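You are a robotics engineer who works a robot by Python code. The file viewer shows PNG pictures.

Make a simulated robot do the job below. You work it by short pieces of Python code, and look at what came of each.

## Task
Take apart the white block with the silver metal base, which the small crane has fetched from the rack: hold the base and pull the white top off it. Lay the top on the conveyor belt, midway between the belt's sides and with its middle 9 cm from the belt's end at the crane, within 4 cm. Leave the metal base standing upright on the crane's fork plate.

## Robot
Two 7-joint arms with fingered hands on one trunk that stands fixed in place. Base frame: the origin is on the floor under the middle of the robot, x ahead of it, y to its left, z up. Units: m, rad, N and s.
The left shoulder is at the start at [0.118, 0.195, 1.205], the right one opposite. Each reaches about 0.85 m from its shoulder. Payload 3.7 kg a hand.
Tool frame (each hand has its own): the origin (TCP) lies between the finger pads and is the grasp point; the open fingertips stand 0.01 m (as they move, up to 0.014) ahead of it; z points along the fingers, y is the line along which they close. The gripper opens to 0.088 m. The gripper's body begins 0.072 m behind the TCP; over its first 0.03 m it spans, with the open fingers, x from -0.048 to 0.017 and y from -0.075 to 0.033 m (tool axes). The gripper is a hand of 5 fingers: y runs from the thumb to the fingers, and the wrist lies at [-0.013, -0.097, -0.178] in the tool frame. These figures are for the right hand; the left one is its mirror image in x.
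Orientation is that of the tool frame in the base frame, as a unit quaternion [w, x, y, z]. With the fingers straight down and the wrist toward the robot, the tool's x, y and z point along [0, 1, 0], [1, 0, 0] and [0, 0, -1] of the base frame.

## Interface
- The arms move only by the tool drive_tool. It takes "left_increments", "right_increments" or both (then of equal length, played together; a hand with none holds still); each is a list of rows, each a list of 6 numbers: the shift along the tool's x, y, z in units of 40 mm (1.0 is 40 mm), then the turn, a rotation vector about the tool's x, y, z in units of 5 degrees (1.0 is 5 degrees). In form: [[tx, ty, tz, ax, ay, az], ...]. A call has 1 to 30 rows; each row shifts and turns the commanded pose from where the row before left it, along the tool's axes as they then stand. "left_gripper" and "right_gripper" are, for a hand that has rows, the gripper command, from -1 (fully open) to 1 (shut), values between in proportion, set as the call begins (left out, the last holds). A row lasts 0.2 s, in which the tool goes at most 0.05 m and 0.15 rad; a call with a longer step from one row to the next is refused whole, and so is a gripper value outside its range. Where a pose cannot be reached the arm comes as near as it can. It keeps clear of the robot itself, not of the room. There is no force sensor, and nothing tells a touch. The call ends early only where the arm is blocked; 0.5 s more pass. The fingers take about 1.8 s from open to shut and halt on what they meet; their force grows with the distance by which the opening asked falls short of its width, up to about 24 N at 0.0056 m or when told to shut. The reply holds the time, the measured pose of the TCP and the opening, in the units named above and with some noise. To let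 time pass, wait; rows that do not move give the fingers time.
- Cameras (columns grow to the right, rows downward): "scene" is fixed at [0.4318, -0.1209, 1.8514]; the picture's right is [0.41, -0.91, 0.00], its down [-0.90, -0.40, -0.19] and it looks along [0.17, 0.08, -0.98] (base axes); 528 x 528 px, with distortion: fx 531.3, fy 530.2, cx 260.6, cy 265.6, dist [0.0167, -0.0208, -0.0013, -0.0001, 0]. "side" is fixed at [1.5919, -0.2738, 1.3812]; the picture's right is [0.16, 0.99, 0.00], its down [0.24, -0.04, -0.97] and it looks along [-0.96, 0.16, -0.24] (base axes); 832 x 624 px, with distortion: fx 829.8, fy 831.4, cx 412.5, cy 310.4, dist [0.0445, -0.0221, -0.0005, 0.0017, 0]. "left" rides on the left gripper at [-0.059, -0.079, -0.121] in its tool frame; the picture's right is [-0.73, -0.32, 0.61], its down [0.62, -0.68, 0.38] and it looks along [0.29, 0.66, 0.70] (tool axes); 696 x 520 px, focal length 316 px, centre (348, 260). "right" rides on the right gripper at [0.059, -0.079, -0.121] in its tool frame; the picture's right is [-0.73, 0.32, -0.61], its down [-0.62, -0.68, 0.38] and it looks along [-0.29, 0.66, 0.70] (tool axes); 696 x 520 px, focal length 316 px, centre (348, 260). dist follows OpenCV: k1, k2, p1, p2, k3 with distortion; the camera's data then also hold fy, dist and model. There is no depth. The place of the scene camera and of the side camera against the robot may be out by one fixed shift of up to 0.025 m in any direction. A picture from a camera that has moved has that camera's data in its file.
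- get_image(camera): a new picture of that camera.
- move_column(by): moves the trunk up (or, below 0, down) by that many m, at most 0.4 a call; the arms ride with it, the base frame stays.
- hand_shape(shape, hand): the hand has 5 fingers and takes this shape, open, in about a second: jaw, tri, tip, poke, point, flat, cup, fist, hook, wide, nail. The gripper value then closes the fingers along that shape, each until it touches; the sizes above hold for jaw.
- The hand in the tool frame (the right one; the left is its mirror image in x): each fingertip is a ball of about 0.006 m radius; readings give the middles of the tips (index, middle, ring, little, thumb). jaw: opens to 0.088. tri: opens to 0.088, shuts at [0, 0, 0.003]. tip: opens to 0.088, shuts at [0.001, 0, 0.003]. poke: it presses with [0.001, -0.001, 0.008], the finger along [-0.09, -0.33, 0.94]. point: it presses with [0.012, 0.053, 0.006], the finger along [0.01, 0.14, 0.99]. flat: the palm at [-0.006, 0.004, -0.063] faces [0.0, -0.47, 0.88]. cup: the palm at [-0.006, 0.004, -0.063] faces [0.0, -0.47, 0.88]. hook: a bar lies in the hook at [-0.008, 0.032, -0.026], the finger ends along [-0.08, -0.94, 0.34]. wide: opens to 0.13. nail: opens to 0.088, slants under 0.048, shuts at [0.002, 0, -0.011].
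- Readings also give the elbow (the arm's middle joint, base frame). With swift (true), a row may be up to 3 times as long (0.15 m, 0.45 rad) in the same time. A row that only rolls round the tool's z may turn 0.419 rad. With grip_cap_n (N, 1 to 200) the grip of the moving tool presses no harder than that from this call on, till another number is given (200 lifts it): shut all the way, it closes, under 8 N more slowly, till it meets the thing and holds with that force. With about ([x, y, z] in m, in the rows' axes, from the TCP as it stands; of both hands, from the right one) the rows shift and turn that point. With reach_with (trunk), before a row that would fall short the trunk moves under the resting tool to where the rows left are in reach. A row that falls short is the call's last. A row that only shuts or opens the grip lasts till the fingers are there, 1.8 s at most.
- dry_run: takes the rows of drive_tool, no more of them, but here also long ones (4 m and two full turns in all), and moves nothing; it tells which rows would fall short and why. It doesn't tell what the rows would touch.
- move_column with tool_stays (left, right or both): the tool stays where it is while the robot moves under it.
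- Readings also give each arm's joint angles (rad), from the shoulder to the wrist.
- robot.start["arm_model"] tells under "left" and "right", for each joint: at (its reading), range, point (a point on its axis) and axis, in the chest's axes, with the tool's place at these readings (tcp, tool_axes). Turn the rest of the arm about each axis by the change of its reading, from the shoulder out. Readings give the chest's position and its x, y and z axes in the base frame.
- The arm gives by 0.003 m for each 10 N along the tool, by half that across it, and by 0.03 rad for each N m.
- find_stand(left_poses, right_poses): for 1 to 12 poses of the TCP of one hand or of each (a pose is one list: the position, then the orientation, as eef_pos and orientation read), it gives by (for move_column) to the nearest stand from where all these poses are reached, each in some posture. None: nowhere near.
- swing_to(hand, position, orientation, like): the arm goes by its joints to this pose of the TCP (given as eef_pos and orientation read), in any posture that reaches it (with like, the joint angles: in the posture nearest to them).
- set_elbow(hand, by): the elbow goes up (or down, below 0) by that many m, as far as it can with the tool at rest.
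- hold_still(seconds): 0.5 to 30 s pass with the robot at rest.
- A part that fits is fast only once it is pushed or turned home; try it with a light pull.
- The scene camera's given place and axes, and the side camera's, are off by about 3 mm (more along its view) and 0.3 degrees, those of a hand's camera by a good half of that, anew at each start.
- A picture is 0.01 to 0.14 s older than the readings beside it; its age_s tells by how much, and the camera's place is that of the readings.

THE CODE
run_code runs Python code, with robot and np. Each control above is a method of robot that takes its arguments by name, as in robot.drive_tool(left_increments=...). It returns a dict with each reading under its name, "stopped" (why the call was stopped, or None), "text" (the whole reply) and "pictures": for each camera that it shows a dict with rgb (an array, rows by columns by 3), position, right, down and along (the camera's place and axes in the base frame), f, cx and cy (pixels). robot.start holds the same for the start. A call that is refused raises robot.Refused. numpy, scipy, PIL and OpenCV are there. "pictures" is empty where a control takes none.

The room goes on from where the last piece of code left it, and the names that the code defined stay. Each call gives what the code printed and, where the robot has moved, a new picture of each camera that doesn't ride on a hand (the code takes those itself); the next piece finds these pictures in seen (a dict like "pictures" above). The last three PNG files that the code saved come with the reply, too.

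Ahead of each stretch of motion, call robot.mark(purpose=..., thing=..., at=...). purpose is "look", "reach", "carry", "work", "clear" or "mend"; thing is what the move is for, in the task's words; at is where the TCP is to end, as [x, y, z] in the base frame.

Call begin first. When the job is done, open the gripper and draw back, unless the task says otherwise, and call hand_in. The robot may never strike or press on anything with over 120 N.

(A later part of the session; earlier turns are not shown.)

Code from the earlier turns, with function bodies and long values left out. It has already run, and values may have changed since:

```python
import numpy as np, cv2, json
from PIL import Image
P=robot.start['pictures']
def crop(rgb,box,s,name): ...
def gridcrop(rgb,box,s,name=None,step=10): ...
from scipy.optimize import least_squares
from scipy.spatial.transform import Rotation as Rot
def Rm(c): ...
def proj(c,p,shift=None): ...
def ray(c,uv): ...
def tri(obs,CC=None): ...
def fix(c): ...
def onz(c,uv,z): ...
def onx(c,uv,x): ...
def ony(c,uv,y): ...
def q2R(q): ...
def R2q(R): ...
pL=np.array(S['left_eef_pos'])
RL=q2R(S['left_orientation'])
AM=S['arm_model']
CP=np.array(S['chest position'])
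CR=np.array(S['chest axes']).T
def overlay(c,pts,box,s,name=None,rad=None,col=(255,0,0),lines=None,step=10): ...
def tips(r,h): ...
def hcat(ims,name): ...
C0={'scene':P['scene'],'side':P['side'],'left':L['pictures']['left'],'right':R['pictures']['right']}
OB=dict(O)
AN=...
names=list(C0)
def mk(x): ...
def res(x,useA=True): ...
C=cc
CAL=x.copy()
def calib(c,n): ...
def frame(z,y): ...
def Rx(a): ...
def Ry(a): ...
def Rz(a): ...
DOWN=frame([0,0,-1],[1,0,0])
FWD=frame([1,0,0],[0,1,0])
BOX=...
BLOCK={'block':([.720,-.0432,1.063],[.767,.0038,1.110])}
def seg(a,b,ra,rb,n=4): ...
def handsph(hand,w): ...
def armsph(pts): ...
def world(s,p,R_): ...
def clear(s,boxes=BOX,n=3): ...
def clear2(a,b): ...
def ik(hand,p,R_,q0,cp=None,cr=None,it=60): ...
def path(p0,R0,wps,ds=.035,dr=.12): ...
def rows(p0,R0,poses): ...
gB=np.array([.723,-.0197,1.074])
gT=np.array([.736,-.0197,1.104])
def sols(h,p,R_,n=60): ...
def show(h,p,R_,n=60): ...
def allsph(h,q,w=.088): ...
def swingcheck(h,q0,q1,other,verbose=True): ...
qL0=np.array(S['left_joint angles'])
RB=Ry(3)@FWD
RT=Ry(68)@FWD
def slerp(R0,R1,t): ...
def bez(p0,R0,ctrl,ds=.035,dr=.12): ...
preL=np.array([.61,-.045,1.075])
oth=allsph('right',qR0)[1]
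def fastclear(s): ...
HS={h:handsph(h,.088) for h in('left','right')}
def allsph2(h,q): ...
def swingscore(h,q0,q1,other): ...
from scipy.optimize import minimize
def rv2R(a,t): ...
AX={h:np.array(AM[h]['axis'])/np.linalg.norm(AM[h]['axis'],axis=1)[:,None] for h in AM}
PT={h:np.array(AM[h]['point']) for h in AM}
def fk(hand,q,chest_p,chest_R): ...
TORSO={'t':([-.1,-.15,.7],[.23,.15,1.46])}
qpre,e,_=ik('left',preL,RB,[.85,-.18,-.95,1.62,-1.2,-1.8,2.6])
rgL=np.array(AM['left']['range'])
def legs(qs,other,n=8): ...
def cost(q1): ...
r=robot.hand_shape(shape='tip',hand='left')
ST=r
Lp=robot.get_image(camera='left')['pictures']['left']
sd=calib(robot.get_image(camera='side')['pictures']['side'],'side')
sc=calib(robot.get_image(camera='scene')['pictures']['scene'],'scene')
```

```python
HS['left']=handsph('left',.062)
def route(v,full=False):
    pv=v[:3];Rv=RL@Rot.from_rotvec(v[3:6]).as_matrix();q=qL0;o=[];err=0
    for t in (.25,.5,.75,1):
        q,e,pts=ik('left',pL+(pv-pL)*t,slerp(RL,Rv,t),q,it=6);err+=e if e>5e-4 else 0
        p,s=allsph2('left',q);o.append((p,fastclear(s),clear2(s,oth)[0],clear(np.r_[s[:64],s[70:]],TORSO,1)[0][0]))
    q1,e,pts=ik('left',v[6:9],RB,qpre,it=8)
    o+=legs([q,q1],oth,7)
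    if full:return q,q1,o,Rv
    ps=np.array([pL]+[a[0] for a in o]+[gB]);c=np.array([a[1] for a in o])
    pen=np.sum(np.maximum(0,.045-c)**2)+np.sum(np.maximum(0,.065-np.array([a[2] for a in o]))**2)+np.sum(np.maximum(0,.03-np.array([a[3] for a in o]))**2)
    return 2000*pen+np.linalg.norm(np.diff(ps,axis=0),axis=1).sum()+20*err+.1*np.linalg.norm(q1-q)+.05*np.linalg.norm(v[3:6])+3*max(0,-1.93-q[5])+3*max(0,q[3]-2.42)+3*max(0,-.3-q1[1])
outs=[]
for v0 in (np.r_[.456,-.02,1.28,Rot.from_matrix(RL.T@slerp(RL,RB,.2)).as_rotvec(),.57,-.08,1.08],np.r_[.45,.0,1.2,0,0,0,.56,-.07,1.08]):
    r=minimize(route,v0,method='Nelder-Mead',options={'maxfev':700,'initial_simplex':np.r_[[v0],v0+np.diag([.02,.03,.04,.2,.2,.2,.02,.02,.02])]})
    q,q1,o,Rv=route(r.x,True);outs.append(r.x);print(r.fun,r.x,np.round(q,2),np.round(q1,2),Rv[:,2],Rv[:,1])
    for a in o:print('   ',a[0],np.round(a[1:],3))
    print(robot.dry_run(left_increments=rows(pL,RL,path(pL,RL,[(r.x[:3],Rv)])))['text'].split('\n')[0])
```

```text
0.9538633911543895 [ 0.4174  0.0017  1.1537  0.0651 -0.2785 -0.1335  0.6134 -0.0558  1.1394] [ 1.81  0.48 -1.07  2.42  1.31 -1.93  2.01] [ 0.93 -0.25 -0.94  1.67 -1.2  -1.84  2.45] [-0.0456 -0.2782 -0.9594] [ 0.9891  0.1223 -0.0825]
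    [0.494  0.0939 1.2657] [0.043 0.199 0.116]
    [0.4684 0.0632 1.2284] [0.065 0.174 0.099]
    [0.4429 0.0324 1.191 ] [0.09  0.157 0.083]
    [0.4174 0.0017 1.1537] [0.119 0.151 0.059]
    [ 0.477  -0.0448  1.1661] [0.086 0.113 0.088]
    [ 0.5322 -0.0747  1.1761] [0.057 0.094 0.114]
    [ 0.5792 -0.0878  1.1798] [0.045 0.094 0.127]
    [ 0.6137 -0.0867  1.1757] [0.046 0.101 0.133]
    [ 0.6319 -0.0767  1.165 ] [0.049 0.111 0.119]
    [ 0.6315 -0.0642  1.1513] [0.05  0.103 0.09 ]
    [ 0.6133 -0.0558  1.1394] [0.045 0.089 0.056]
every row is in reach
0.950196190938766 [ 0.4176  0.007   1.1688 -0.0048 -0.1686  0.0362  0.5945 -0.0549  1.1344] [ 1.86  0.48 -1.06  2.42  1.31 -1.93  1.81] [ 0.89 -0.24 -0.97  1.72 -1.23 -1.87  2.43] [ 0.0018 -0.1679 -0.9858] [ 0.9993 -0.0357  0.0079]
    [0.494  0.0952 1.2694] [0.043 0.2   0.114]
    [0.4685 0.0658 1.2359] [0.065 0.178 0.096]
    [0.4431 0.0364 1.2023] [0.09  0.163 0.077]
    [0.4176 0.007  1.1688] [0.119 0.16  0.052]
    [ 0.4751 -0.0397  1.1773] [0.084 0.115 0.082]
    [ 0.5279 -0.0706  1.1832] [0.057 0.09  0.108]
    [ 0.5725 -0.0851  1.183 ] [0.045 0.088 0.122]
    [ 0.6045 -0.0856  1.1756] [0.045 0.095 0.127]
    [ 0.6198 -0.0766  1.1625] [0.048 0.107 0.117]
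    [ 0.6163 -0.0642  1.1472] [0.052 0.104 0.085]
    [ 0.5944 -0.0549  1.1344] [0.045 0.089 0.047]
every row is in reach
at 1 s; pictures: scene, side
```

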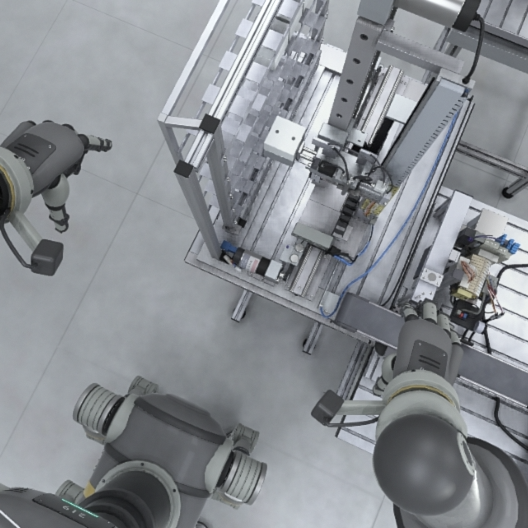

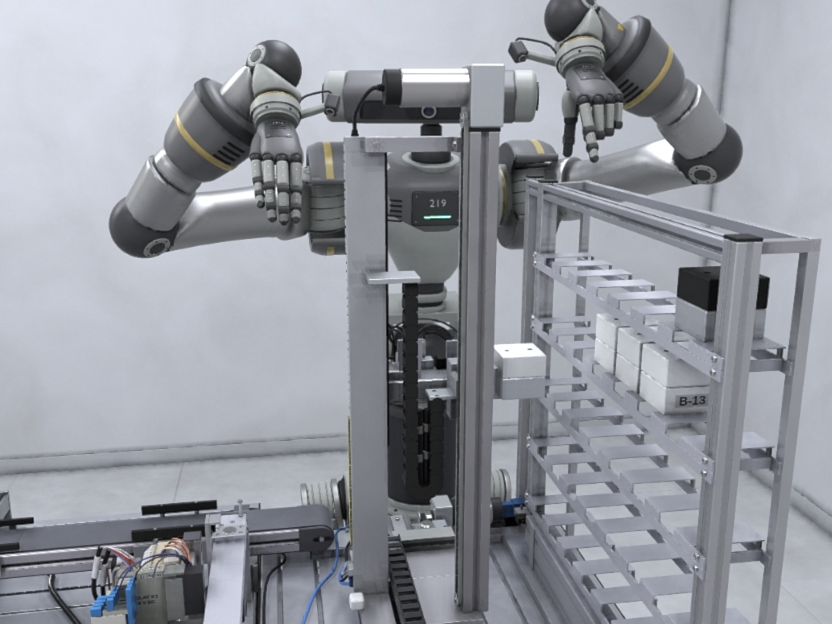

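```python
def pose(r,h): return np.array(r[h+'_eef_pos']),q2R(r[h+'_orientation'])
def brief(r):
    print('stopped',r['stopped'],'t',r['time_s'])
    for h in('left','right'):
        print(h,r[h+'_eef_pos'],r[h+'_orientation'],'w',r[h+'_width'],'q',r[h+'_joint angles'],'elbow',r[h+'_elbow']);print('   tips',r[h+'_fingertips'][0],r[h+'_fingertips'][4])
    print('chest',r['chest position'],r['chest axes'][0])
def gv(w): return float(1-2*w/.088)
v=outs[0];pv=np.array([.418,0.0,1.158]);Rv=RL@Rot.from_rotvec(v[3:6]).as_matrix()
p0,R0=pose(ST,'left')
rw=rows(p0,R0,path(p0,R0,[(pv,Rv)],.04))
print(robot.dry_run(left_increments=rw)['text'].split('\n')[0])
ST=robot.drive_tool(left_increments=rw,left_gripper=gv(.062));brief(ST)
CP=np.array(ST['chest position']);CR=np.array(ST['chest axes']).T
for pre in([.60,-.06,1.12],[.60,-.06,1.09],[.61,-.056,1.14]):
    q1,e,pts=ik('left',np.array(pre),RB,qpre);print(pre,q1,e)
    for a in legs([np.array(ST['left_joint angles']),q1],oth,8):print('   ',a[0],np.round(a[1:],3))
```

```text
every row is in reach
stopped None t 2.8
left [0.4173, -0.0007, 1.1572] [0.075, 0.652, 0.745, -0.12] w 0.0606 q [2.061, 0.548, -1.295, 2.41, 1.403, -1.703, 2.066] elbow [0.4057, 0.3437, 1.2905]
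   tips [-0.0015, 0.0358, 0.0031] [0.0005, -0.0379, 0.0028]
right [0.5042, -0.2556, 1.2341] [0.0, 0.707, 0.707, 0.0] w 0.0875 q [1.618, 0.995, -0.574, 2.131, -1.813, 1.991, -2.272] elbow [0.3166, -0.4647, 1.1928]
   tips [0.0047, 0.049, 0.0017] [-0.0009, -0.0499, 0.0005]
chest [0.0981, -0.0002, 1.2092] [0.9732, 0.0, -0.2299]
[0.6, -0.06, 1.12] [ 0.8793 -0.242  -0.9764  1.676  -1.2227 -1.8546  2.4827] 1.8227830974762013e-05
    [ 0.4706 -0.0471  1.1673] [0.09  0.112 0.083]
    [ 0.5183 -0.0827  1.1776] [0.066 0.088 0.105]
    [ 0.5598 -0.1048  1.1848] [0.06  0.079 0.121]
    [ 0.5934 -0.1125  1.1857] [0.063 0.082 0.129]
    [ 0.6165 -0.1076  1.1783] [0.062 0.094 0.131]
    [ 0.6264 -0.0937  1.1629] [0.059 0.098 0.116]
    [ 0.6209 -0.076   1.142 ] [0.063 0.096 0.083]
    [ 0.6  -0.06  1.12] [0.05  0.089 0.044]
[0.6, -0.06, 1.09] [ 0.8348 -0.2197 -0.9972  1.6459 -1.2274 -1.8379  2.5567] 2.5165181446570135e-06
    [ 0.4723 -0.0465  1.1651] [0.088 0.112 0.085]
    [ 0.5221 -0.0808  1.1719] [0.063 0.091 0.109]
    [ 0.5654 -0.1016  1.1745] [0.056 0.087 0.125]
    [ 0.6001 -0.1083  1.1702] [0.059 0.094 0.133]
    [ 0.6231 -0.103   1.1576] [0.052 0.105 0.133]
    [ 0.6316 -0.0896  1.1377] [0.056 0.109 0.111]
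    [ 0.6238 -0.0734  1.1137] [0.058 0.104 0.075]
    [ 0.6  -0.06  1.09] [0.05  0.103 0.034]
[0.61, -0.056, 1.14] [ 0.922  -0.2511 -0.9424  1.6749 -1.2019 -1.8459  2.4459] 5.0472872376961916e-05
    [ 0.47   -0.0478  1.1704] [0.091 0.112 0.082]
    [ 0.5173 -0.0839  1.1843] [0.067 0.086 0.103]
    [ 0.5587 -0.1062  1.1956] [0.062 0.074 0.121]
    [ 0.5931 -0.1137  1.2003] [0.064 0.075 0.13 ]
    [ 0.6178 -0.108   1.1962] [0.065 0.084 0.133]
    [ 0.6301 -0.0929  1.1829] [0.062 0.094 0.122]
    [ 0.6277 -0.0737  1.1627] [0.058 0.096 0.091]
    [ 0.61  -0.056  1.14 ] [0.047 0.088 0.054]
at 3 s; pictures: scene, side
```

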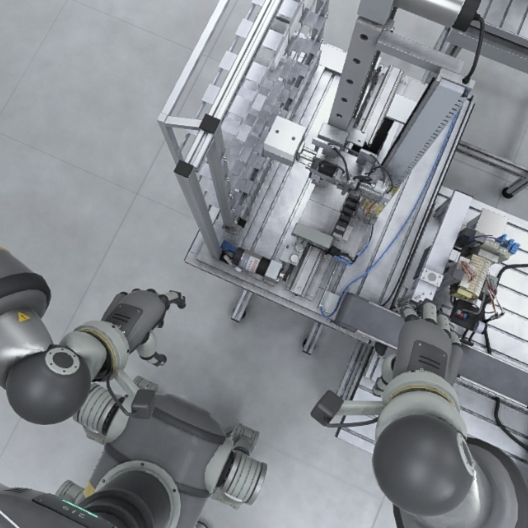

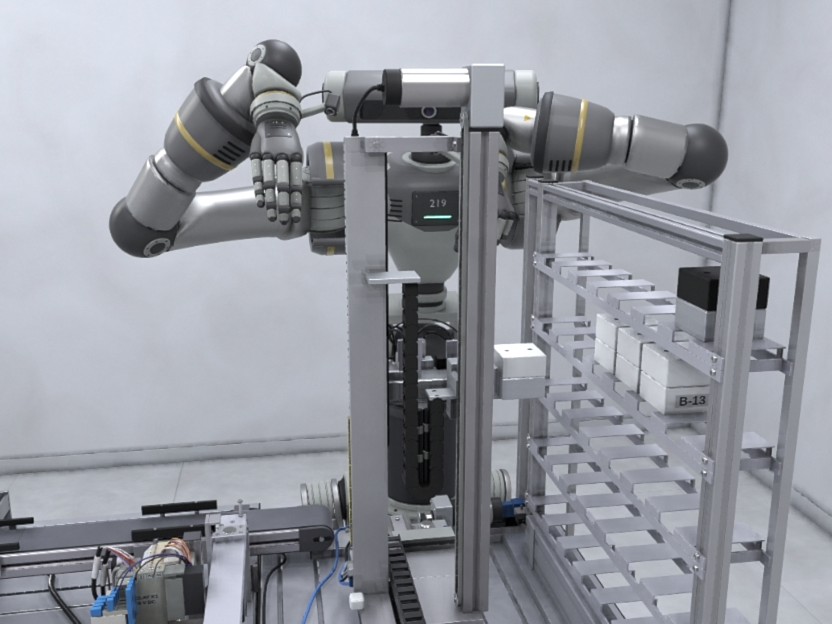

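```python
pre=np.array([.61,-.055,1.10]);q1,e,pts=ik('left',pre,RB,qpre)
print(min(a[1] for a in legs([np.array(ST['left_joint angles']),q1],oth,10)))
ST=robot.swing_to(hand='left',position=list(map(float,pre)),orientation=R2q(RB),like=list(map(float,q1)));brief(ST);print(q1)
L1=robot.get_image(camera='left')['pictures']['left'];Image.fromarray(L1['rgb']).resize((1392,1040),Image.BICUBIC).save('l.png')
```

```text
0.04359688418171369
Traceback (most recent call last):
  File "code23", line 4, in <module>
    ST=robot.swing_to(hand='left',position=list(map(float,pre)),orientation=R2q(RB),like=list(map(float,q1)));brief(ST);print(q1)
Refused: it found no way there; nothing moved
at 3 s; pictures: scene, side
```

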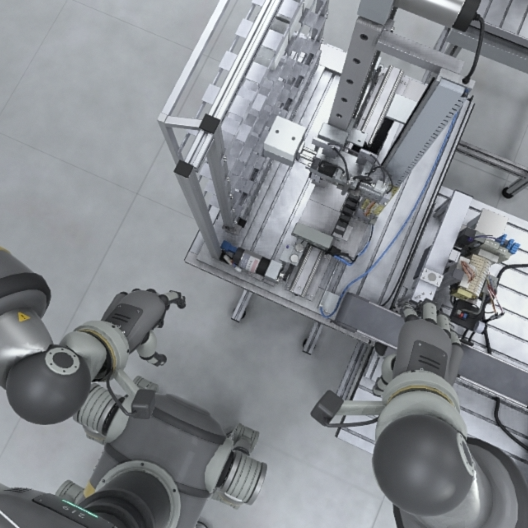

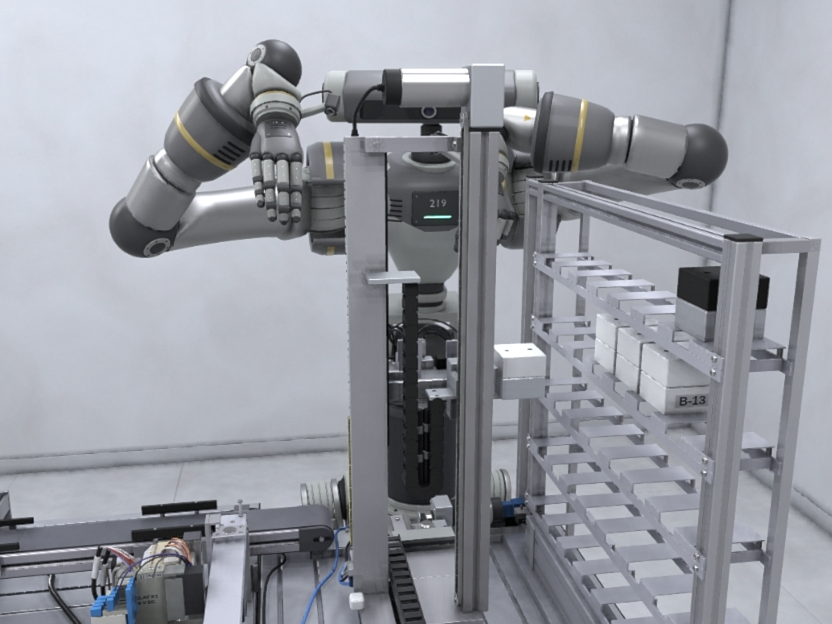

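```python
def ortho(R_):
    U,_,V=np.linalg.svd(R_);return U@V
def jpath(h,q0,q1,n):
    out=[]
    for t in np.linspace(0,1,n+1)[1:]:
        p,R_,_,_=fk(h,np.array(q0)+(np.array(q1)-np.array(q0))*t,CP,CR);out.append((p,ortho(R_)))
    return out
qc=np.array(ST['left_joint angles']);p0,R0=pose(ST,'left')
for pre,Rr in(([.61,-.055,1.10],RB),([.66,-.035,1.09],RB),([.66,-.035,1.09],Ry(15)@FWD),([.66,-.035,1.09],Rz(-12)@Ry(10)@FWD)):
    q1,e,pts=ik('left',np.array(pre),Rr,qpre)
    print(pre,np.round(q1,2),robot.dry_run(left_increments=rows(p0,R0,jpath('left',qc,q1,20)))['text'].split('\n')[0])
    print('   ',robot.find_stand(left_poses=[list(pre)+R2q(Rr)])['text'])
for Rr in (RB,Ry(15)@FWD,Ry(-10)@FWD):print(robot.find_stand(left_poses=[list(map(float,gB))+R2q(Rr)])['text'])
print(robot.find_stand(right_poses=[list(map(float,gT))+R2q(RT)])['text'])
```

```text
[0.61, -0.055, 1.1] [ 0.86 -0.22 -0.97  1.64 -1.21 -1.82  2.54] every row is in reach
    by: 0.0
[0.66, -0.035, 1.09] [ 0.91 -0.18 -0.9   1.53 -1.13 -1.72  2.62] every row is in reach
    by: 0.0
[0.66, -0.035, 1.09] [ 0.93 -0.24 -0.82  1.56 -1.04 -1.79  2.41] every row is in reach
    by: 0.0
[0.66, -0.035, 1.09] [ 0.88 -0.11 -0.86  1.73 -0.93 -1.62  2.42] every row is in reach
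    by: 0.0
by: -0.1
by: -0.1
by: -0.1
by: -0.1
at 3 s; pictures: scene, side
```

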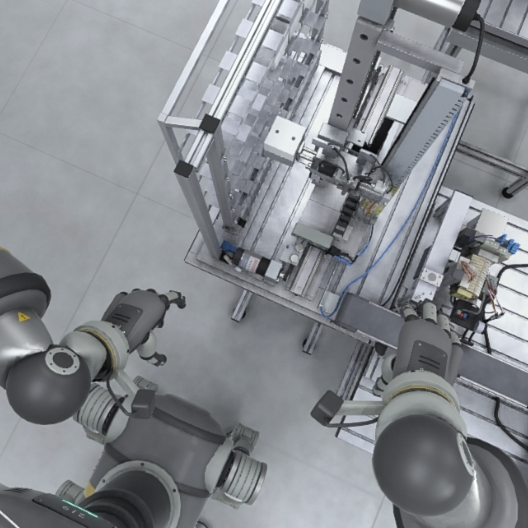

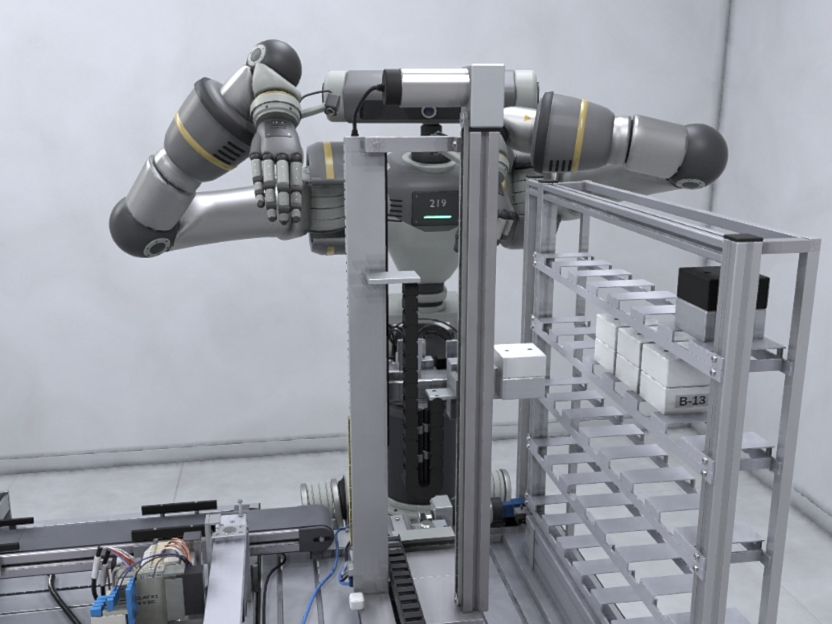

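```python
def resample(p0,R0,poses,ds=.04,dr=.135):
    ps=np.array([p0]+[a[0] for a in poses]);Rs=Rot.from_matrix([R0]+[a[1] for a in poses])
    d=np.maximum(np.linalg.norm(np.diff(ps,axis=0),axis=1)/ds,(Rs[:-1].inv()*Rs[1:]).magnitude()/dr)+1e-9;c=np.r_[0,np.cumsum(d)]
    from scipy.spatial.transform import Slerp
    N=int(np.ceil(c[-1]));u=np.linspace(0,c[-1],N+1)[1:];sl=Slerp(c,Rs)
    return [(np.array([np.interp(k,c,ps[:,i]) for i in range(3)]),sl(min(k,c[-1])).as_matrix()) for k in u]
pre=np.array([.655,-.035,1.082]);q1,e,pts=ik('left',np.array([.635,-.05,1.09]),RB,qpre)
jp=jpath('left',qc,q1,40)
# blend the end of the curve into the approach line
jp=[(p+(pre-jp[-1][0])*((i+1)/40)**4,R_) for i,(p,R_) in enumerate(jp)];jp[-1]=(pre,RB)
pp=resample(p0,R0,jp);q=qc
for p,R_ in pp:
    q,e,pts=ik('left',p,R_,q);s=world(HS['left'],p,R_);print(p,clear(s,{**BOX,**BLOCK},1),clear(armsph(pts),n=1),clear2(s,oth)[0],round(e,4))
t=robot.dry_run(left_increments=rows(p0,R0,pp+path(pre,RB,[(np.array([.70,-.02,1.074]),RB),(gB,RB)])))['text'].split('\n')[0];print(t)
```

```text
[ 0.4464 -0.026   1.1637] [(0.1017, 'post1', 6)] [(0.1622, 'toprail', 6)] 0.1273 0.0
[ 0.4752 -0.0483  1.1703] [(0.0863, 'post1', 28)] [(0.1474, 'toprail', 7)] 0.1098 0.0
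[ 0.5026 -0.0671  1.1764] [(0.0698, 'post1', 35)] [(0.1335, 'toprail', 7)] 0.0965 0.0
[ 0.5288 -0.0823  1.1817] [(0.0582, 'post1', 35)] [(0.121, 'toprail', 7)] 0.088 0.0
[ 0.5535 -0.0934  1.1854] [(0.052, 'post1', 35)] [(0.1098, 'toprail', 7)] 0.0848 0.0
[ 0.5768 -0.1006  1.1873] [(0.0504, 'post1', 35)] [(0.0998, 'toprail', 7)] 0.0865 0.0
[ 0.5983 -0.1039  1.1868] [(0.0512, 'post1', 50)] [(0.0904, 'post1', 6)] 0.0911 0.0
[ 0.6177 -0.1035  1.1836] [(0.0523, 'post1', 50)] [(0.082, 'post1', 6)] 0.0982 0.0
[ 0.6345 -0.0997  1.1774] [(0.0452, 'cables', 9)] [(0.0746, 'post1', 6)] 0.1084 0.0
[ 0.6484 -0.0928  1.1681] [(0.0362, 'cables', 9)] [(0.0683, 'post1', 6)] 0.1147 0.0
[ 0.6587 -0.0833  1.1558] [(0.0374, 'cables', 9)] [(0.0636, 'post1', 7)] 0.1148 0.0002
[ 0.6649 -0.072   1.1405] [(0.043, 'block', 9)] [(0.0616, 'post1', 7)] 0.1159 0.0002
[ 0.6666 -0.0595  1.1226] [(0.0365, 'block', 9)] [(0.062, 'post1', 7)] 0.12 0.0002
[ 0.6633 -0.0468  1.1029] [(0.0299, 'sh2', 6)] [(0.0693, 'post1', 7)] 0.1241 0.0023
[ 0.655 -0.035  1.082] [(0.0212, 'post2', 9)] [(0.0836, 'post1', 7)] 0.1318 0.0002
every row is in reach
at 3 s; pictures: scene, side
```

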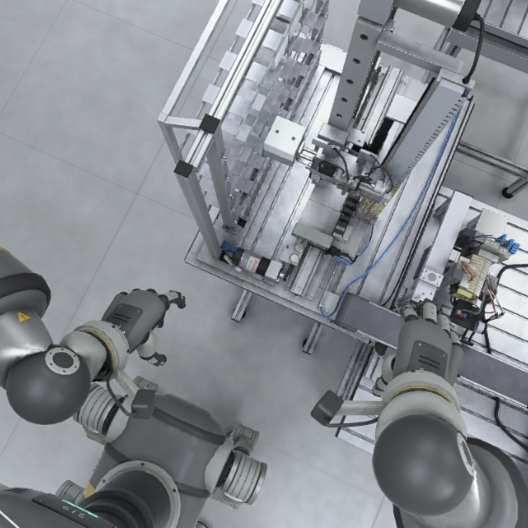

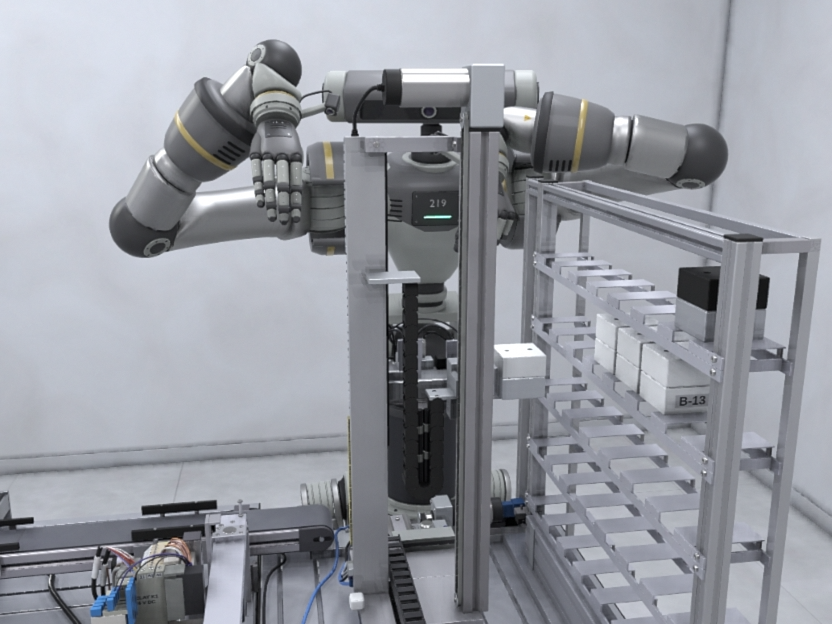

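```python
ST=robot.drive_tool(left_increments=rows(p0,R0,pp));brief(ST)
L1=robot.get_image(camera='left')['pictures']['left'];Image.fromarray(L1['rgb']).resize((1392,1040),Image.BICUBIC).save('l.png')
SL1=ST
```

```text
stopped None t 6.2
left [0.6571, -0.0344, 1.0846] [0.688, -0.003, 0.726, 0.0] w 0.0606 q [1.189, -0.023, -1.248, 1.539, -0.724, -2.018, 2.852] elbow [0.3926, 0.1571, 1.0207]
   tips [-0.0015, 0.0358, 0.0031] [0.0005, -0.0379, 0.0028]
right [0.5045, -0.2558, 1.2341] [0.0, 0.707, 0.707, 0.0] w 0.0875 q [1.62, 0.995, -0.574, 2.131, -1.812, 1.993, -2.272] elbow [0.3166, -0.4647, 1.1928]
   tips [0.0047, 0.049, 0.0017] [-0.0009, -0.0499, 0.0005]
chest [0.0986, -0.0004, 1.2089] [0.973, 0.0, -0.2308]
at 6 s; pictures: scene, side, l.png
```

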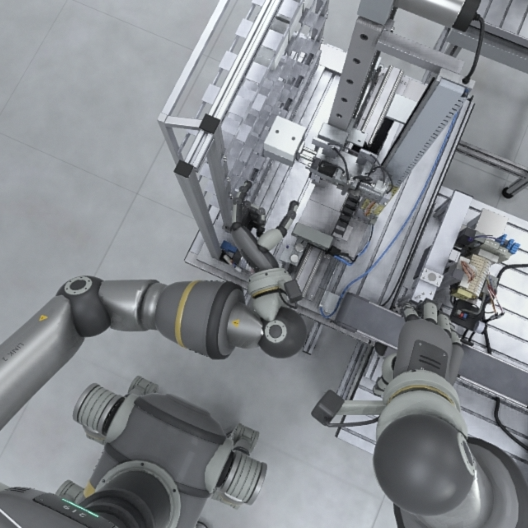

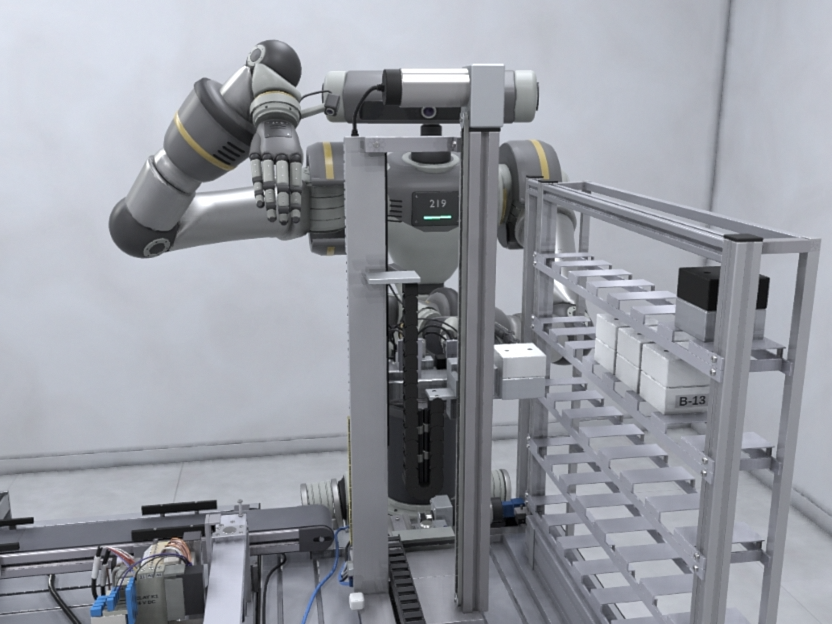

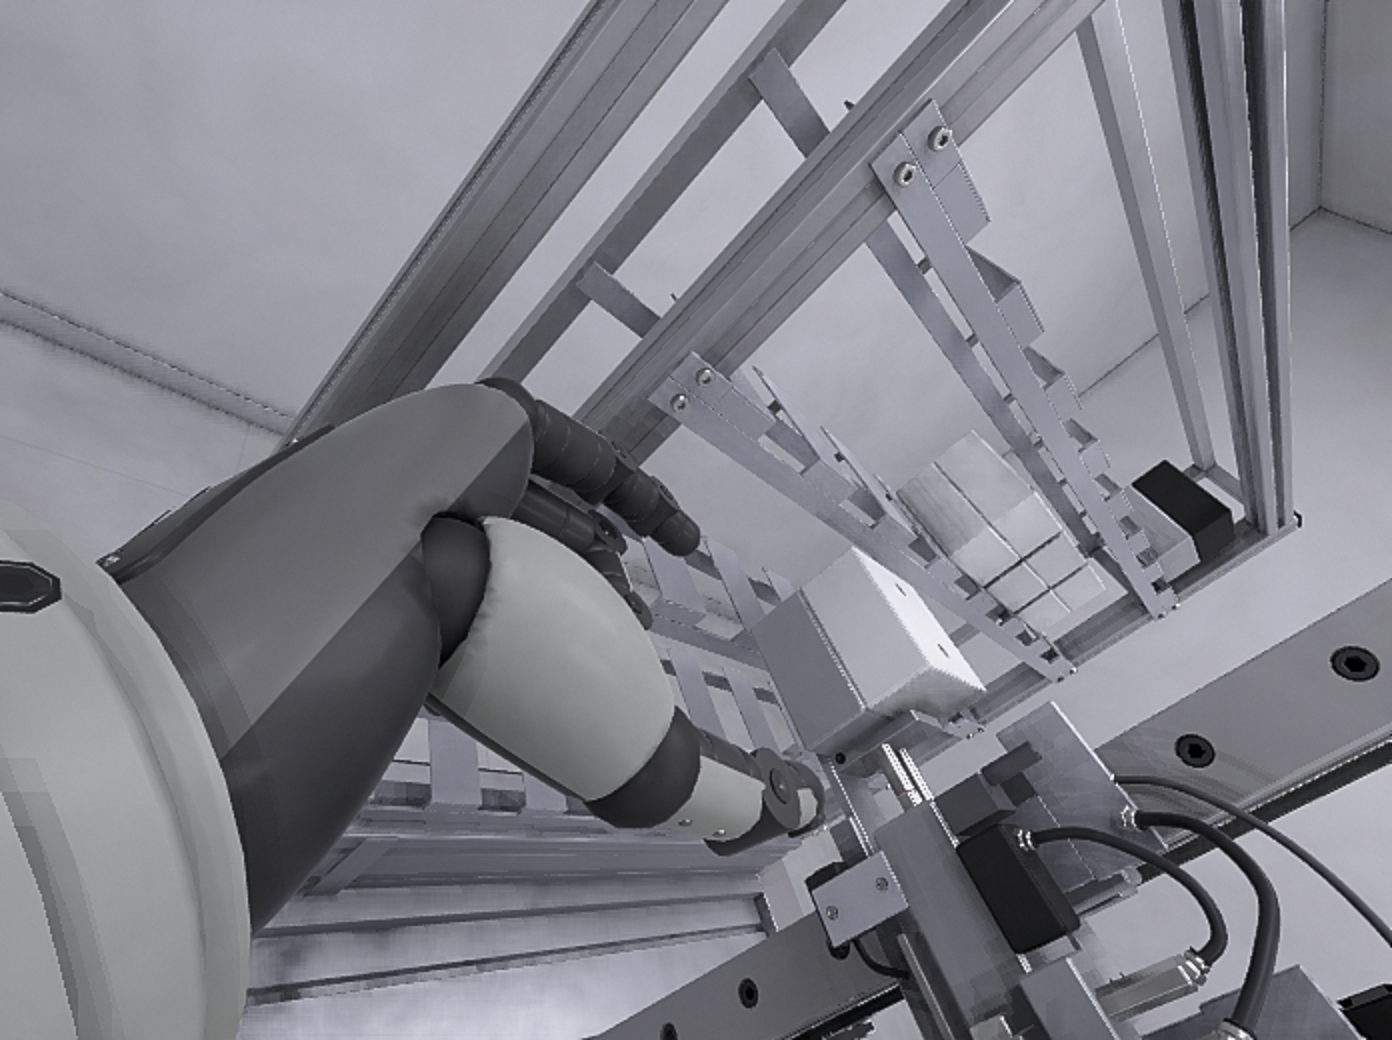

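```python
def boxlines(lo,hi,zs=()):
    x0,y0,z0=lo;x1,y1,z1=hi;Ls=[]
    for z in(z0,z1,*zs):Ls.append([(x0,y0,z),(x1,y0,z),(x1,y1,z),(x0,y1,z),(x0,y0,z)])
    for x_ in(x0,x1):
        for y_ in(y0,y1):Ls.append([(x_,y_,z0),(x_,y_,z1)])
    return Ls
BL=boxlines(*BLOCK['block'],zs=(1.0863,))
gridcrop(L1['rgb'],(360,255,520,415),7,'a.png')
overlay(L1,tips(ST,'left')[[0,4]],(300,235,520,435),5,'b.png',rad=.006,lines=BL)
```

```text
at 6 s; pictures: a.png, b.png
```

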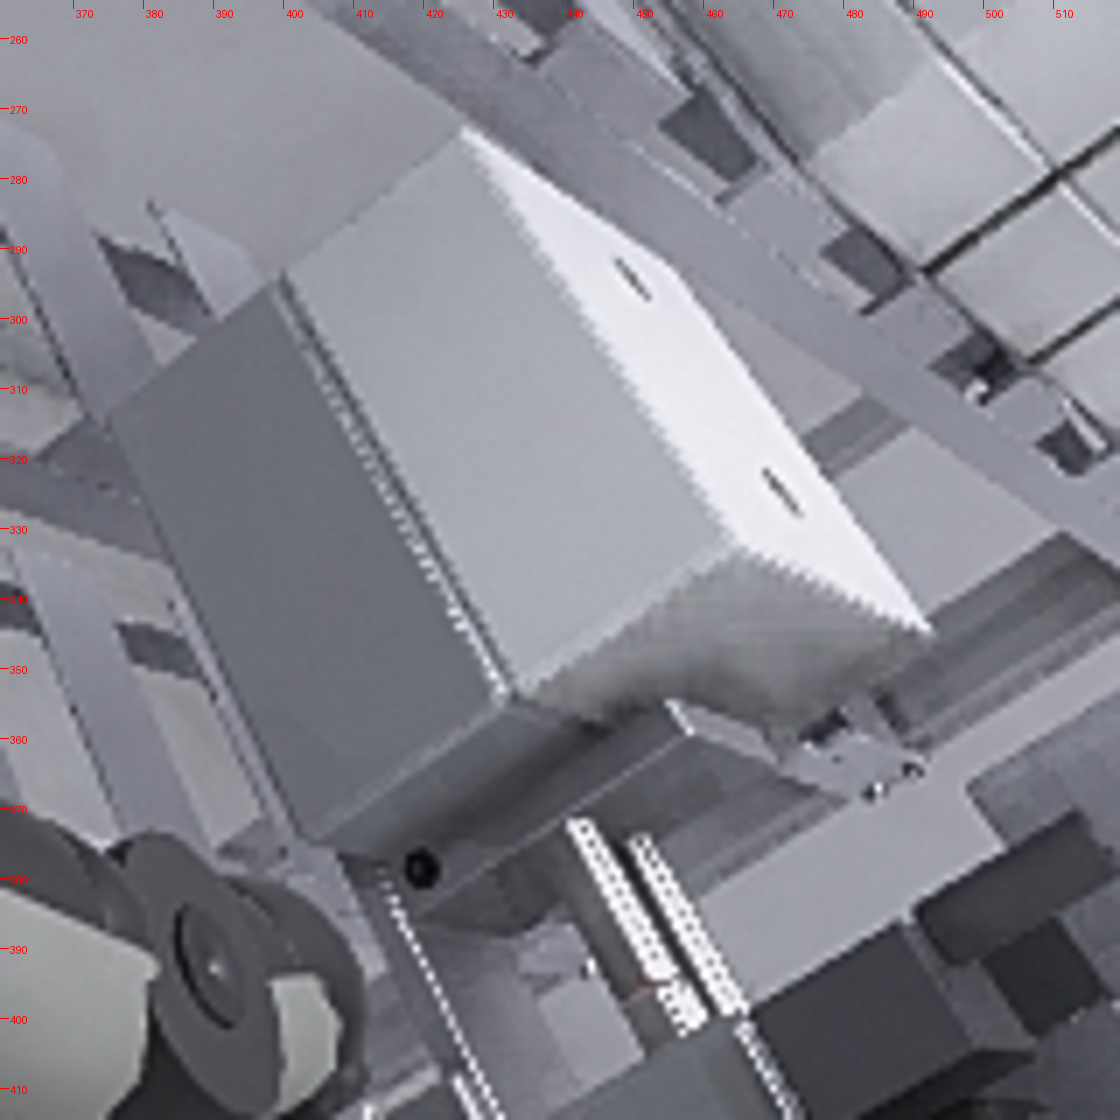

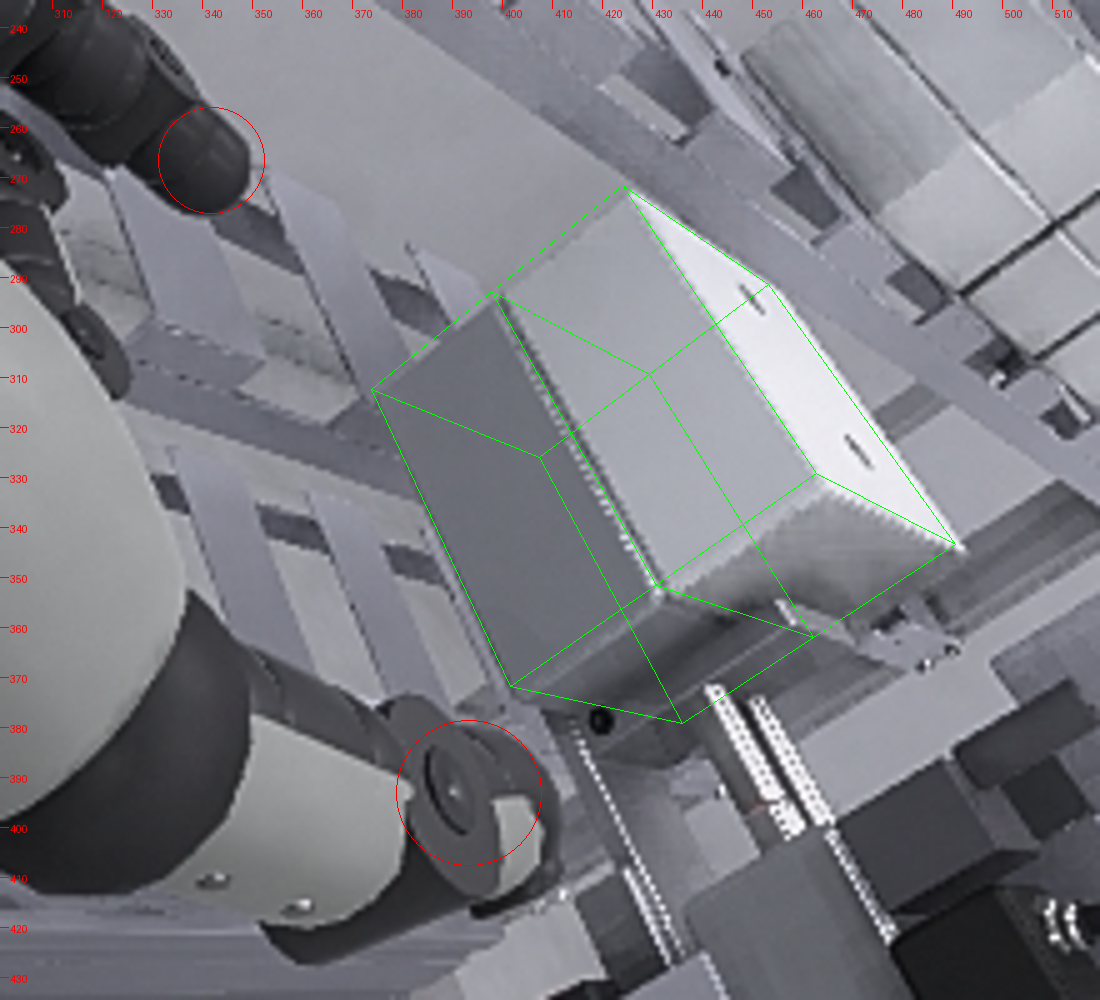

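```python
VIEWS={'scene':('scene',P['scene']),'side':('side',P['side']),'left':('left',C0['left']),'right':('right',C0['right']),'L1':('left',L1)}
OB2={k:dict(v) for k,v in OB.items()}
for k,uv in {'NL':(425.6,272.4),'NR':(464.9,332.4),'FR':(493.4,345.1),'FL':(455.5,292.8),'hL':(449.9,294.4),'hR':(471.4,324.9),'NRm':(432.6,354.1),'mh':(597.2,374.8),'ss':(512.2,418.8)}.items(): OB2[k]['L1']=uv
OB2['NLm']={'L1':(399.5,294.1),'right':(138.6,39.5)};OB2['NLb']={'L1':(374.1,313.8)};OB2['NRb']={'L1':(402.6,374.2),'left':(511,166.5)}
OB2['FRm']={'side':(502.3,378.3)};OB2['FLm']={'side':(544.5,376.3)};OB2['FRb']={'side':(501.8,399.2)}
AN2=list(AN)+[('L1',tips(SL1,'left')[0],(340,267),2),('L1',tips(SL1,'left')[4],(396,395),3)]
def bpt(b,k):
    cx,cy,zt,sx,sy,h1,h2,yaw=b
    if k[0]=='h': return None
    if k[0] not in'NF' or k[1] not in 'LR': return None
    d=np.array([(-.5 if k[0]=='N' else .5)*sx,(.5 if k[1]=='L' else -.5)*sy,{'':0,'m':-h1,'b':-h1-h2}[k[2:]]])
    return np.array([cx,cy,zt])+rv2R([0,0,1],yaw)@d
def camfix(c,n,x):
    i=names.index(n);d=x[3+6*i:9+6*i];c=dict(c);M=Rm(c)
    c['position']=c['position']+d[:3]@M+(x[:3] if n in('scene','side') else 0)
    M2=Rot.from_rotvec(d[3:]).as_matrix()@M;c['right'],c['down'],c['along']=M2;return c
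def BA(VIEWS,OB2,AN2):
    b0=np.array([.7435,-.0197,1.110,.047,.047,.0235,.0235,0]);free=[k for k in OB2 if bpt(b0,k) is None];vs=list(VIEWS)
    def f(x):
        cams={v:camfix(c,n,x) for v,(n,c) in VIEWS.items()};b=x[27:35];r=[x[:3]/.015]
        for j,v in enumerate(vs):
            e=x[35+3*len(free)+6*j:][:6];r+=[e[:3]/.0004,e[3:]/.001]
            c=cams[v];c['position']=c['position']+e[:3];c['right'],c['down'],c['along']=Rot.from_rotvec(e[3:]).as_matrix()@Rm(c)
        for i,n in enumerate(names):
            d=x[3+6*i:9+6*i];k=1 if n in('scene','side') else .55;r+=[d[:3]/(.003*k),d[3:]/np.radians(.25*k)]
        for k,o in OB2.items():
            p=x[35+3*free.index(k):][:3] if k in free else bpt(b,k)
            for v,uv in o.items(): r.append((proj(cams[v],p)[0]-uv)/.6)
        for v,p,uv,s in AN2:r.append((proj(cams[v],p)[0]-uv)/s)
        return np.concatenate(r)
    x0=np.r_[CAL[:3],np.zeros(24),b0,np.concatenate([tri({a:b for a,b in OB2[k].items() if a in C})[0] for k in free]),np.zeros(6*len(vs))]
    s=least_squares(f,x0,loss='soft_l1',x_scale=.001,max_nfev=40);x=s.x
    print('cost',s.cost,'block',x[27:35],'sd',np.sqrt(np.diag(np.linalg.inv(s.jac.T@s.jac)))[27:35])
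    for i,n in enumerate(names):print(n,x[3+6*i:6+6*i],np.degrees(x[6+6*i:9+6*i]))
    return x
X=BA(VIEWS,OB2,AN2);c1=camfix(L1,'left',X);b=X[27:35]
yR=b[1]-b[4]/2
print('back plate',ony(c1,(454.6,354.8),yR-.0005),onz(c1,(458.1,359.2),ony(c1,(454.6,354.8),yR-.0005)[2]),ony(c1,(407.5,376.5),yR-.0005))
print('plate corner',tri({'a':(525.8,350.8),'b':(220,50.5),'c':(312.5,138.3)},{'a':c1,'b':camfix(C0['right'],'right',X),'c':camfix(P['scene'],'scene',X)}))
print('plate lower corner',onx(c1,(497.5,367),.7485),onx(c1,(504,376),.7485))
print('shelf screws',[tri({'a':a,'b':b_},{'a':c1,'b':camfix(C0['right'],'right',X)}) for a,b_ in[((340,201),(45,11.3))]])
```

```text
cost 23.213618160990002 block [ 0.7444 -0.02    1.1092  0.0468  0.0467  0.0235  0.0233 -0.005 ] sd [0.0008 0.0006 0.0007 0.0005 0.0003 0.0003 0.0004 0.0055]
scene [ 0.002  -0.0001  0.0001] [-0.1111 -0.0189  0.1335]
side [ 0.0012 -0.      0.0016] [ 0.0927 -0.0385 -0.0335]
left [0.0002 0.001  0.0052] [-0.0371 -0.0391  0.0951]
right [0.0013 0.0009 0.0019] [ 0.1409 -0.0284  0.0427]
back plate [ 0.7409 -0.0439  1.0911] [ 0.7425 -0.0467  1.0911] [ 0.7266 -0.0439  1.0622]
plate corner (array([ 0.7482, -0.0609,  1.1261]), {'a': array([ 0., -1.]), 'b': array([0.2, 0.8]), 'c': array([-0. , -0.1])})
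plate lower corner [ 0.7485 -0.0607  1.1073] [ 0.7485 -0.0664  1.1074]
shelf screws [(array([0.6488, 0.0283, 1.1071]), {'a': array([-0.6, -0.3]), 'b': array([0.6, 0. ])})]
at 6 s; pictures: none, as the robot has not moved
```

```python
cr0=camfix(C0['right'],'right',X);cs0=camfix(P['scene'],'scene',X)
for a,b_ in[((454.6,354.8),(190.5,68)),((458.1,359.2),(193,70.6)),((419.8,378.6),(184.3,88.3)),((468.5,361.5),(201.8,63.3))]:
    print(tri({'a':a,'b':b_},{'a':c1,'b':cr0}))
CP=np.array(ST['chest position']);CR=np.array(ST['chest axes']).T
qLc=np.array(ST['left_joint angles']);othL=allsph2('left',qLc)[1]
gT=np.array([.739,-.020,1.104]);RT=Ry(68)@FWD
qgR,e,pts=ik('right',gT,RT,[1.55,.25,-.79,1.13,-1.84,1.4,2.12]);print(qgR)
for pre in([.62,-.10,1.22],[.58,-.16,1.24]):
    qR1,e,pts=ik('right',np.array(pre),RT,qgR);print('right',pre,qR1,e,pts[3])
    swingcheck('right',ST['right_joint angles'],qR1,othL)
    p0,R0=pose(ST,'right');jp=jpath('right',ST['right_joint angles'],qR1,24)+path(np.array(pre),RT,[(np.array([.70,-.035,1.16]),RT),(gT,RT)],.1)
    print(robot.dry_run(right_increments=rows(p0,R0,jp))['text'].split('\n')[0])
```

```text
(array([ 0.7352, -0.0453,  1.0929]), {'a': array([-0.4, -0.9]), 'b': array([0.5, 0.4])})
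(array([ 0.7339, -0.0491,  1.0937]), {'a': array([-0.3, -0.8]), 'b': array([0.4, 0.4])})
(array([ 0.7332, -0.0465,  1.0662]), {'a': array([-0.2, -0.5]), 'b': array([0.3, 0.3])})
(array([ 0.7537, -0.0466,  1.0933]), {'a': array([-0.7, -1.9]), 'b': array([0.9, 1. ])})
[ 1.5556  0.2482 -0.7867  1.1109 -1.8377  1.3967  2.1067]
right [0.62, -0.1, 1.22] [ 1.5955  0.5254 -0.6285  1.6255 -1.6497  1.6741  2.4214] 1.3879377784854919e-06 [ 0.4134 -0.3471  1.1666]
  0.0 [ 0.5034 -0.2559  1.2344] dev 0.000 [(0.1717, 'cables', 9)] (0.1306, 9, 62)
  0.1 [ 0.5222 -0.2268  1.2404] dev 0.009 [(0.1547, 'cables', 9)] (0.1051, 20, 63)
  0.2 [ 0.5439 -0.2027  1.2495] dev 0.020 [(0.14, 'cables', 9)] (0.0975, 20, 63)
  0.3 [ 0.5669 -0.1852  1.2586] dev 0.032 [(0.1273, 'cables', 9)] (0.1086, 40, 63)
  0.4 [ 0.5892 -0.1737  1.2646] dev 0.043 [(0.1172, 'cables', 9)] (0.0906, 38, 62)
  0.5 [ 0.6085 -0.1667  1.2653] dev 0.051 [(0.11, 'cables', 9)] (0.0833, 38, 62)
  0.6 [ 0.6227 -0.161   1.2601] dev 0.053 [(0.1053, 'cables', 9)] (0.083, 9, 62)
  0.7 [ 0.6306 -0.1537  1.2502] dev 0.049 [(0.1028, 'cables', 9)] (0.0728, 6, 62)
  0.8 [ 0.6318 -0.1418  1.2381] dev 0.038 [(0.1015, 'cables', 9)] (0.0713, 5, 62)
  0.9 [ 0.6275 -0.124   1.227 ] dev 0.021 [(0.0962, 'cables', 20)] (0.0827, 3, 62)
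  1.0 [ 0.62 -0.1   1.22] dev 0.000 [(0.0732, 'sh1', 9)] (0.0923, 19, 62)
every row is in reach
right [0.58, -0.16, 1.24] [ 1.5779  0.6761 -0.5324  1.7356 -1.5209  1.7468  2.4356] 6.838933409581805e-05 [ 0.3861 -0.3918  1.1692]
  0.0 [ 0.5034 -0.2559  1.2344] dev 0.000 [(0.1717, 'cables', 9)] (0.1306, 9, 62)
  0.1 [ 0.517  -0.2312  1.241 ] dev 0.007 [(0.1606, 'cables', 9)] (0.1099, 20, 63)
  0.2 [ 0.5337 -0.2118  1.2509] dev 0.015 [(0.1513, 'cables', 9)] (0.103, 20, 63)
  0.3 [ 0.552  -0.1993  1.261 ] dev 0.023 [(0.1436, 'cables', 9)] (0.1164, 20, 62)
  0.4 [ 0.5698 -0.1934  1.2684] dev 0.033 [(0.1376, 'cables', 9)] (0.1041, 38, 63)
  0.5 [ 0.5847 -0.1921  1.271 ] dev 0.040 [(0.1341, 'cables', 9)] (0.0966, 38, 62)
  0.6 [ 0.5948 -0.1928  1.2681] dev 0.043 [(0.1338, 'cables', 9)] (0.0862, 9, 62)
  0.7 [ 0.5989 -0.192   1.2608] dev 0.041 [(0.1357, 'cables', 9)] (0.0733, 9, 62)
  0.8 [ 0.5968 -0.1871  1.2516] dev 0.032 [(0.1385, 'cables', 9)] (0.0648, 9, 62)
  0.9 [ 0.5897 -0.1765  1.2436] dev 0.018 [(0.1357, 'cables', 20)] (0.0649, 9, 62)
  1.0 [ 0.58 -0.16  1.24] dev 0.000 [(0.1348, 'toprail', 9)] (0.0743, 9, 62)
every row is in reach
at 6 s; pictures: scene, side
```

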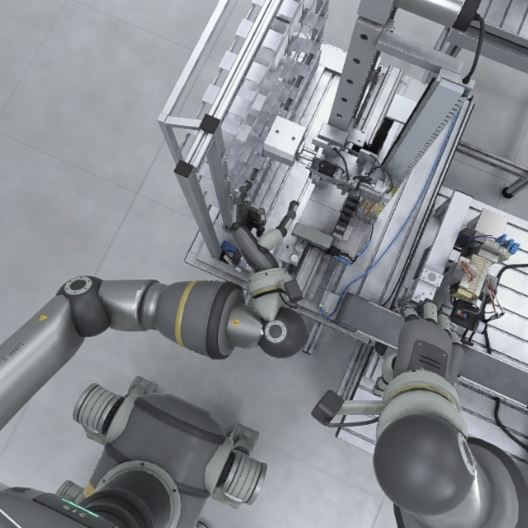

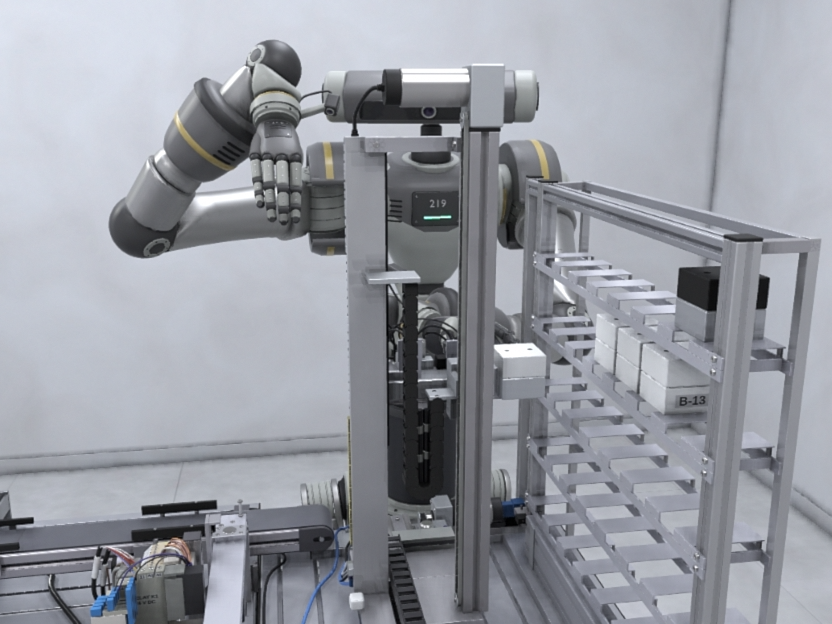

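```python
CMD={'left':(np.array([.655,-.035,1.082]),RB)}
robot.mark(purpose='reach',thing='white top of the block',at=[0.741,-0.020,1.105])
ST=robot.hand_shape(shape='tip',hand='right')
HS['right']=handsph('right',.06)
pre=np.array([.655,-.075,1.205]);qR1,e,pts=ik('right',pre,RT,qgR)
p0,R0=pose(ST,'right');jp=jpath('right',ST['right_joint angles'],qR1,90);jp[-1]=(pre,RT)
ppR=resample(p0,R0,jp,.04,.148);print(len(ppR))
for p,R_ in ppR[::3]+ppR[-1:]:
    s=world(handsph('right',.088),p,R_);print(p,clear(s,{**BOX,**BLOCK},1),clear2(s,othL))
print(robot.dry_run(right_increments=rows(p0,R0,ppR[:30]))['text'].split('\n')[0])
```

```text
33
[ 0.5103 -0.2462  1.2353] [(0.1645, 'cables', 9)] (0.1261, 20, 63)
[ 0.532  -0.2192  1.2419] [(0.1461, 'cables', 9)] (0.0982, 20, 63)
[ 0.5559 -0.1966  1.2503] [(0.1297, 'cables', 9)] (0.0966, 20, 62)
[ 0.5806 -0.1794  1.258 ] [(0.1152, 'cables', 9)] (0.1052, 40, 62)
[ 0.6045 -0.1671  1.2626] [(0.1031, 'cables', 9)] (0.0889, 38, 62)
[ 0.6259 -0.1582  1.2624] [(0.0929, 'cables', 9)] (0.0844, 38, 62)
[ 0.6431 -0.1507  1.2571] [(0.0846, 'cables', 9)] (0.0897, 36, 62)
[ 0.6549 -0.1421  1.2472] [(0.0783, 'cables', 9)] (0.0884, 5, 62)
[ 0.6609 -0.1302  1.2346] [(0.0734, 'cables', 9)] (0.0847, 2, 62)
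[ 0.6615 -0.1138  1.2215] [(0.0707, 'cables', 9)] (0.0929, 2, 62)
[ 0.6583 -0.0922  1.2104] [(0.0634, 'cables', 20)] (0.0994, 9, 10)
[ 0.655 -0.075  1.205] [(0.0455, 'sh1', 9)] (0.0982, 9, 3)
every row is in reach
at 7 s; pictures: scene, side
```

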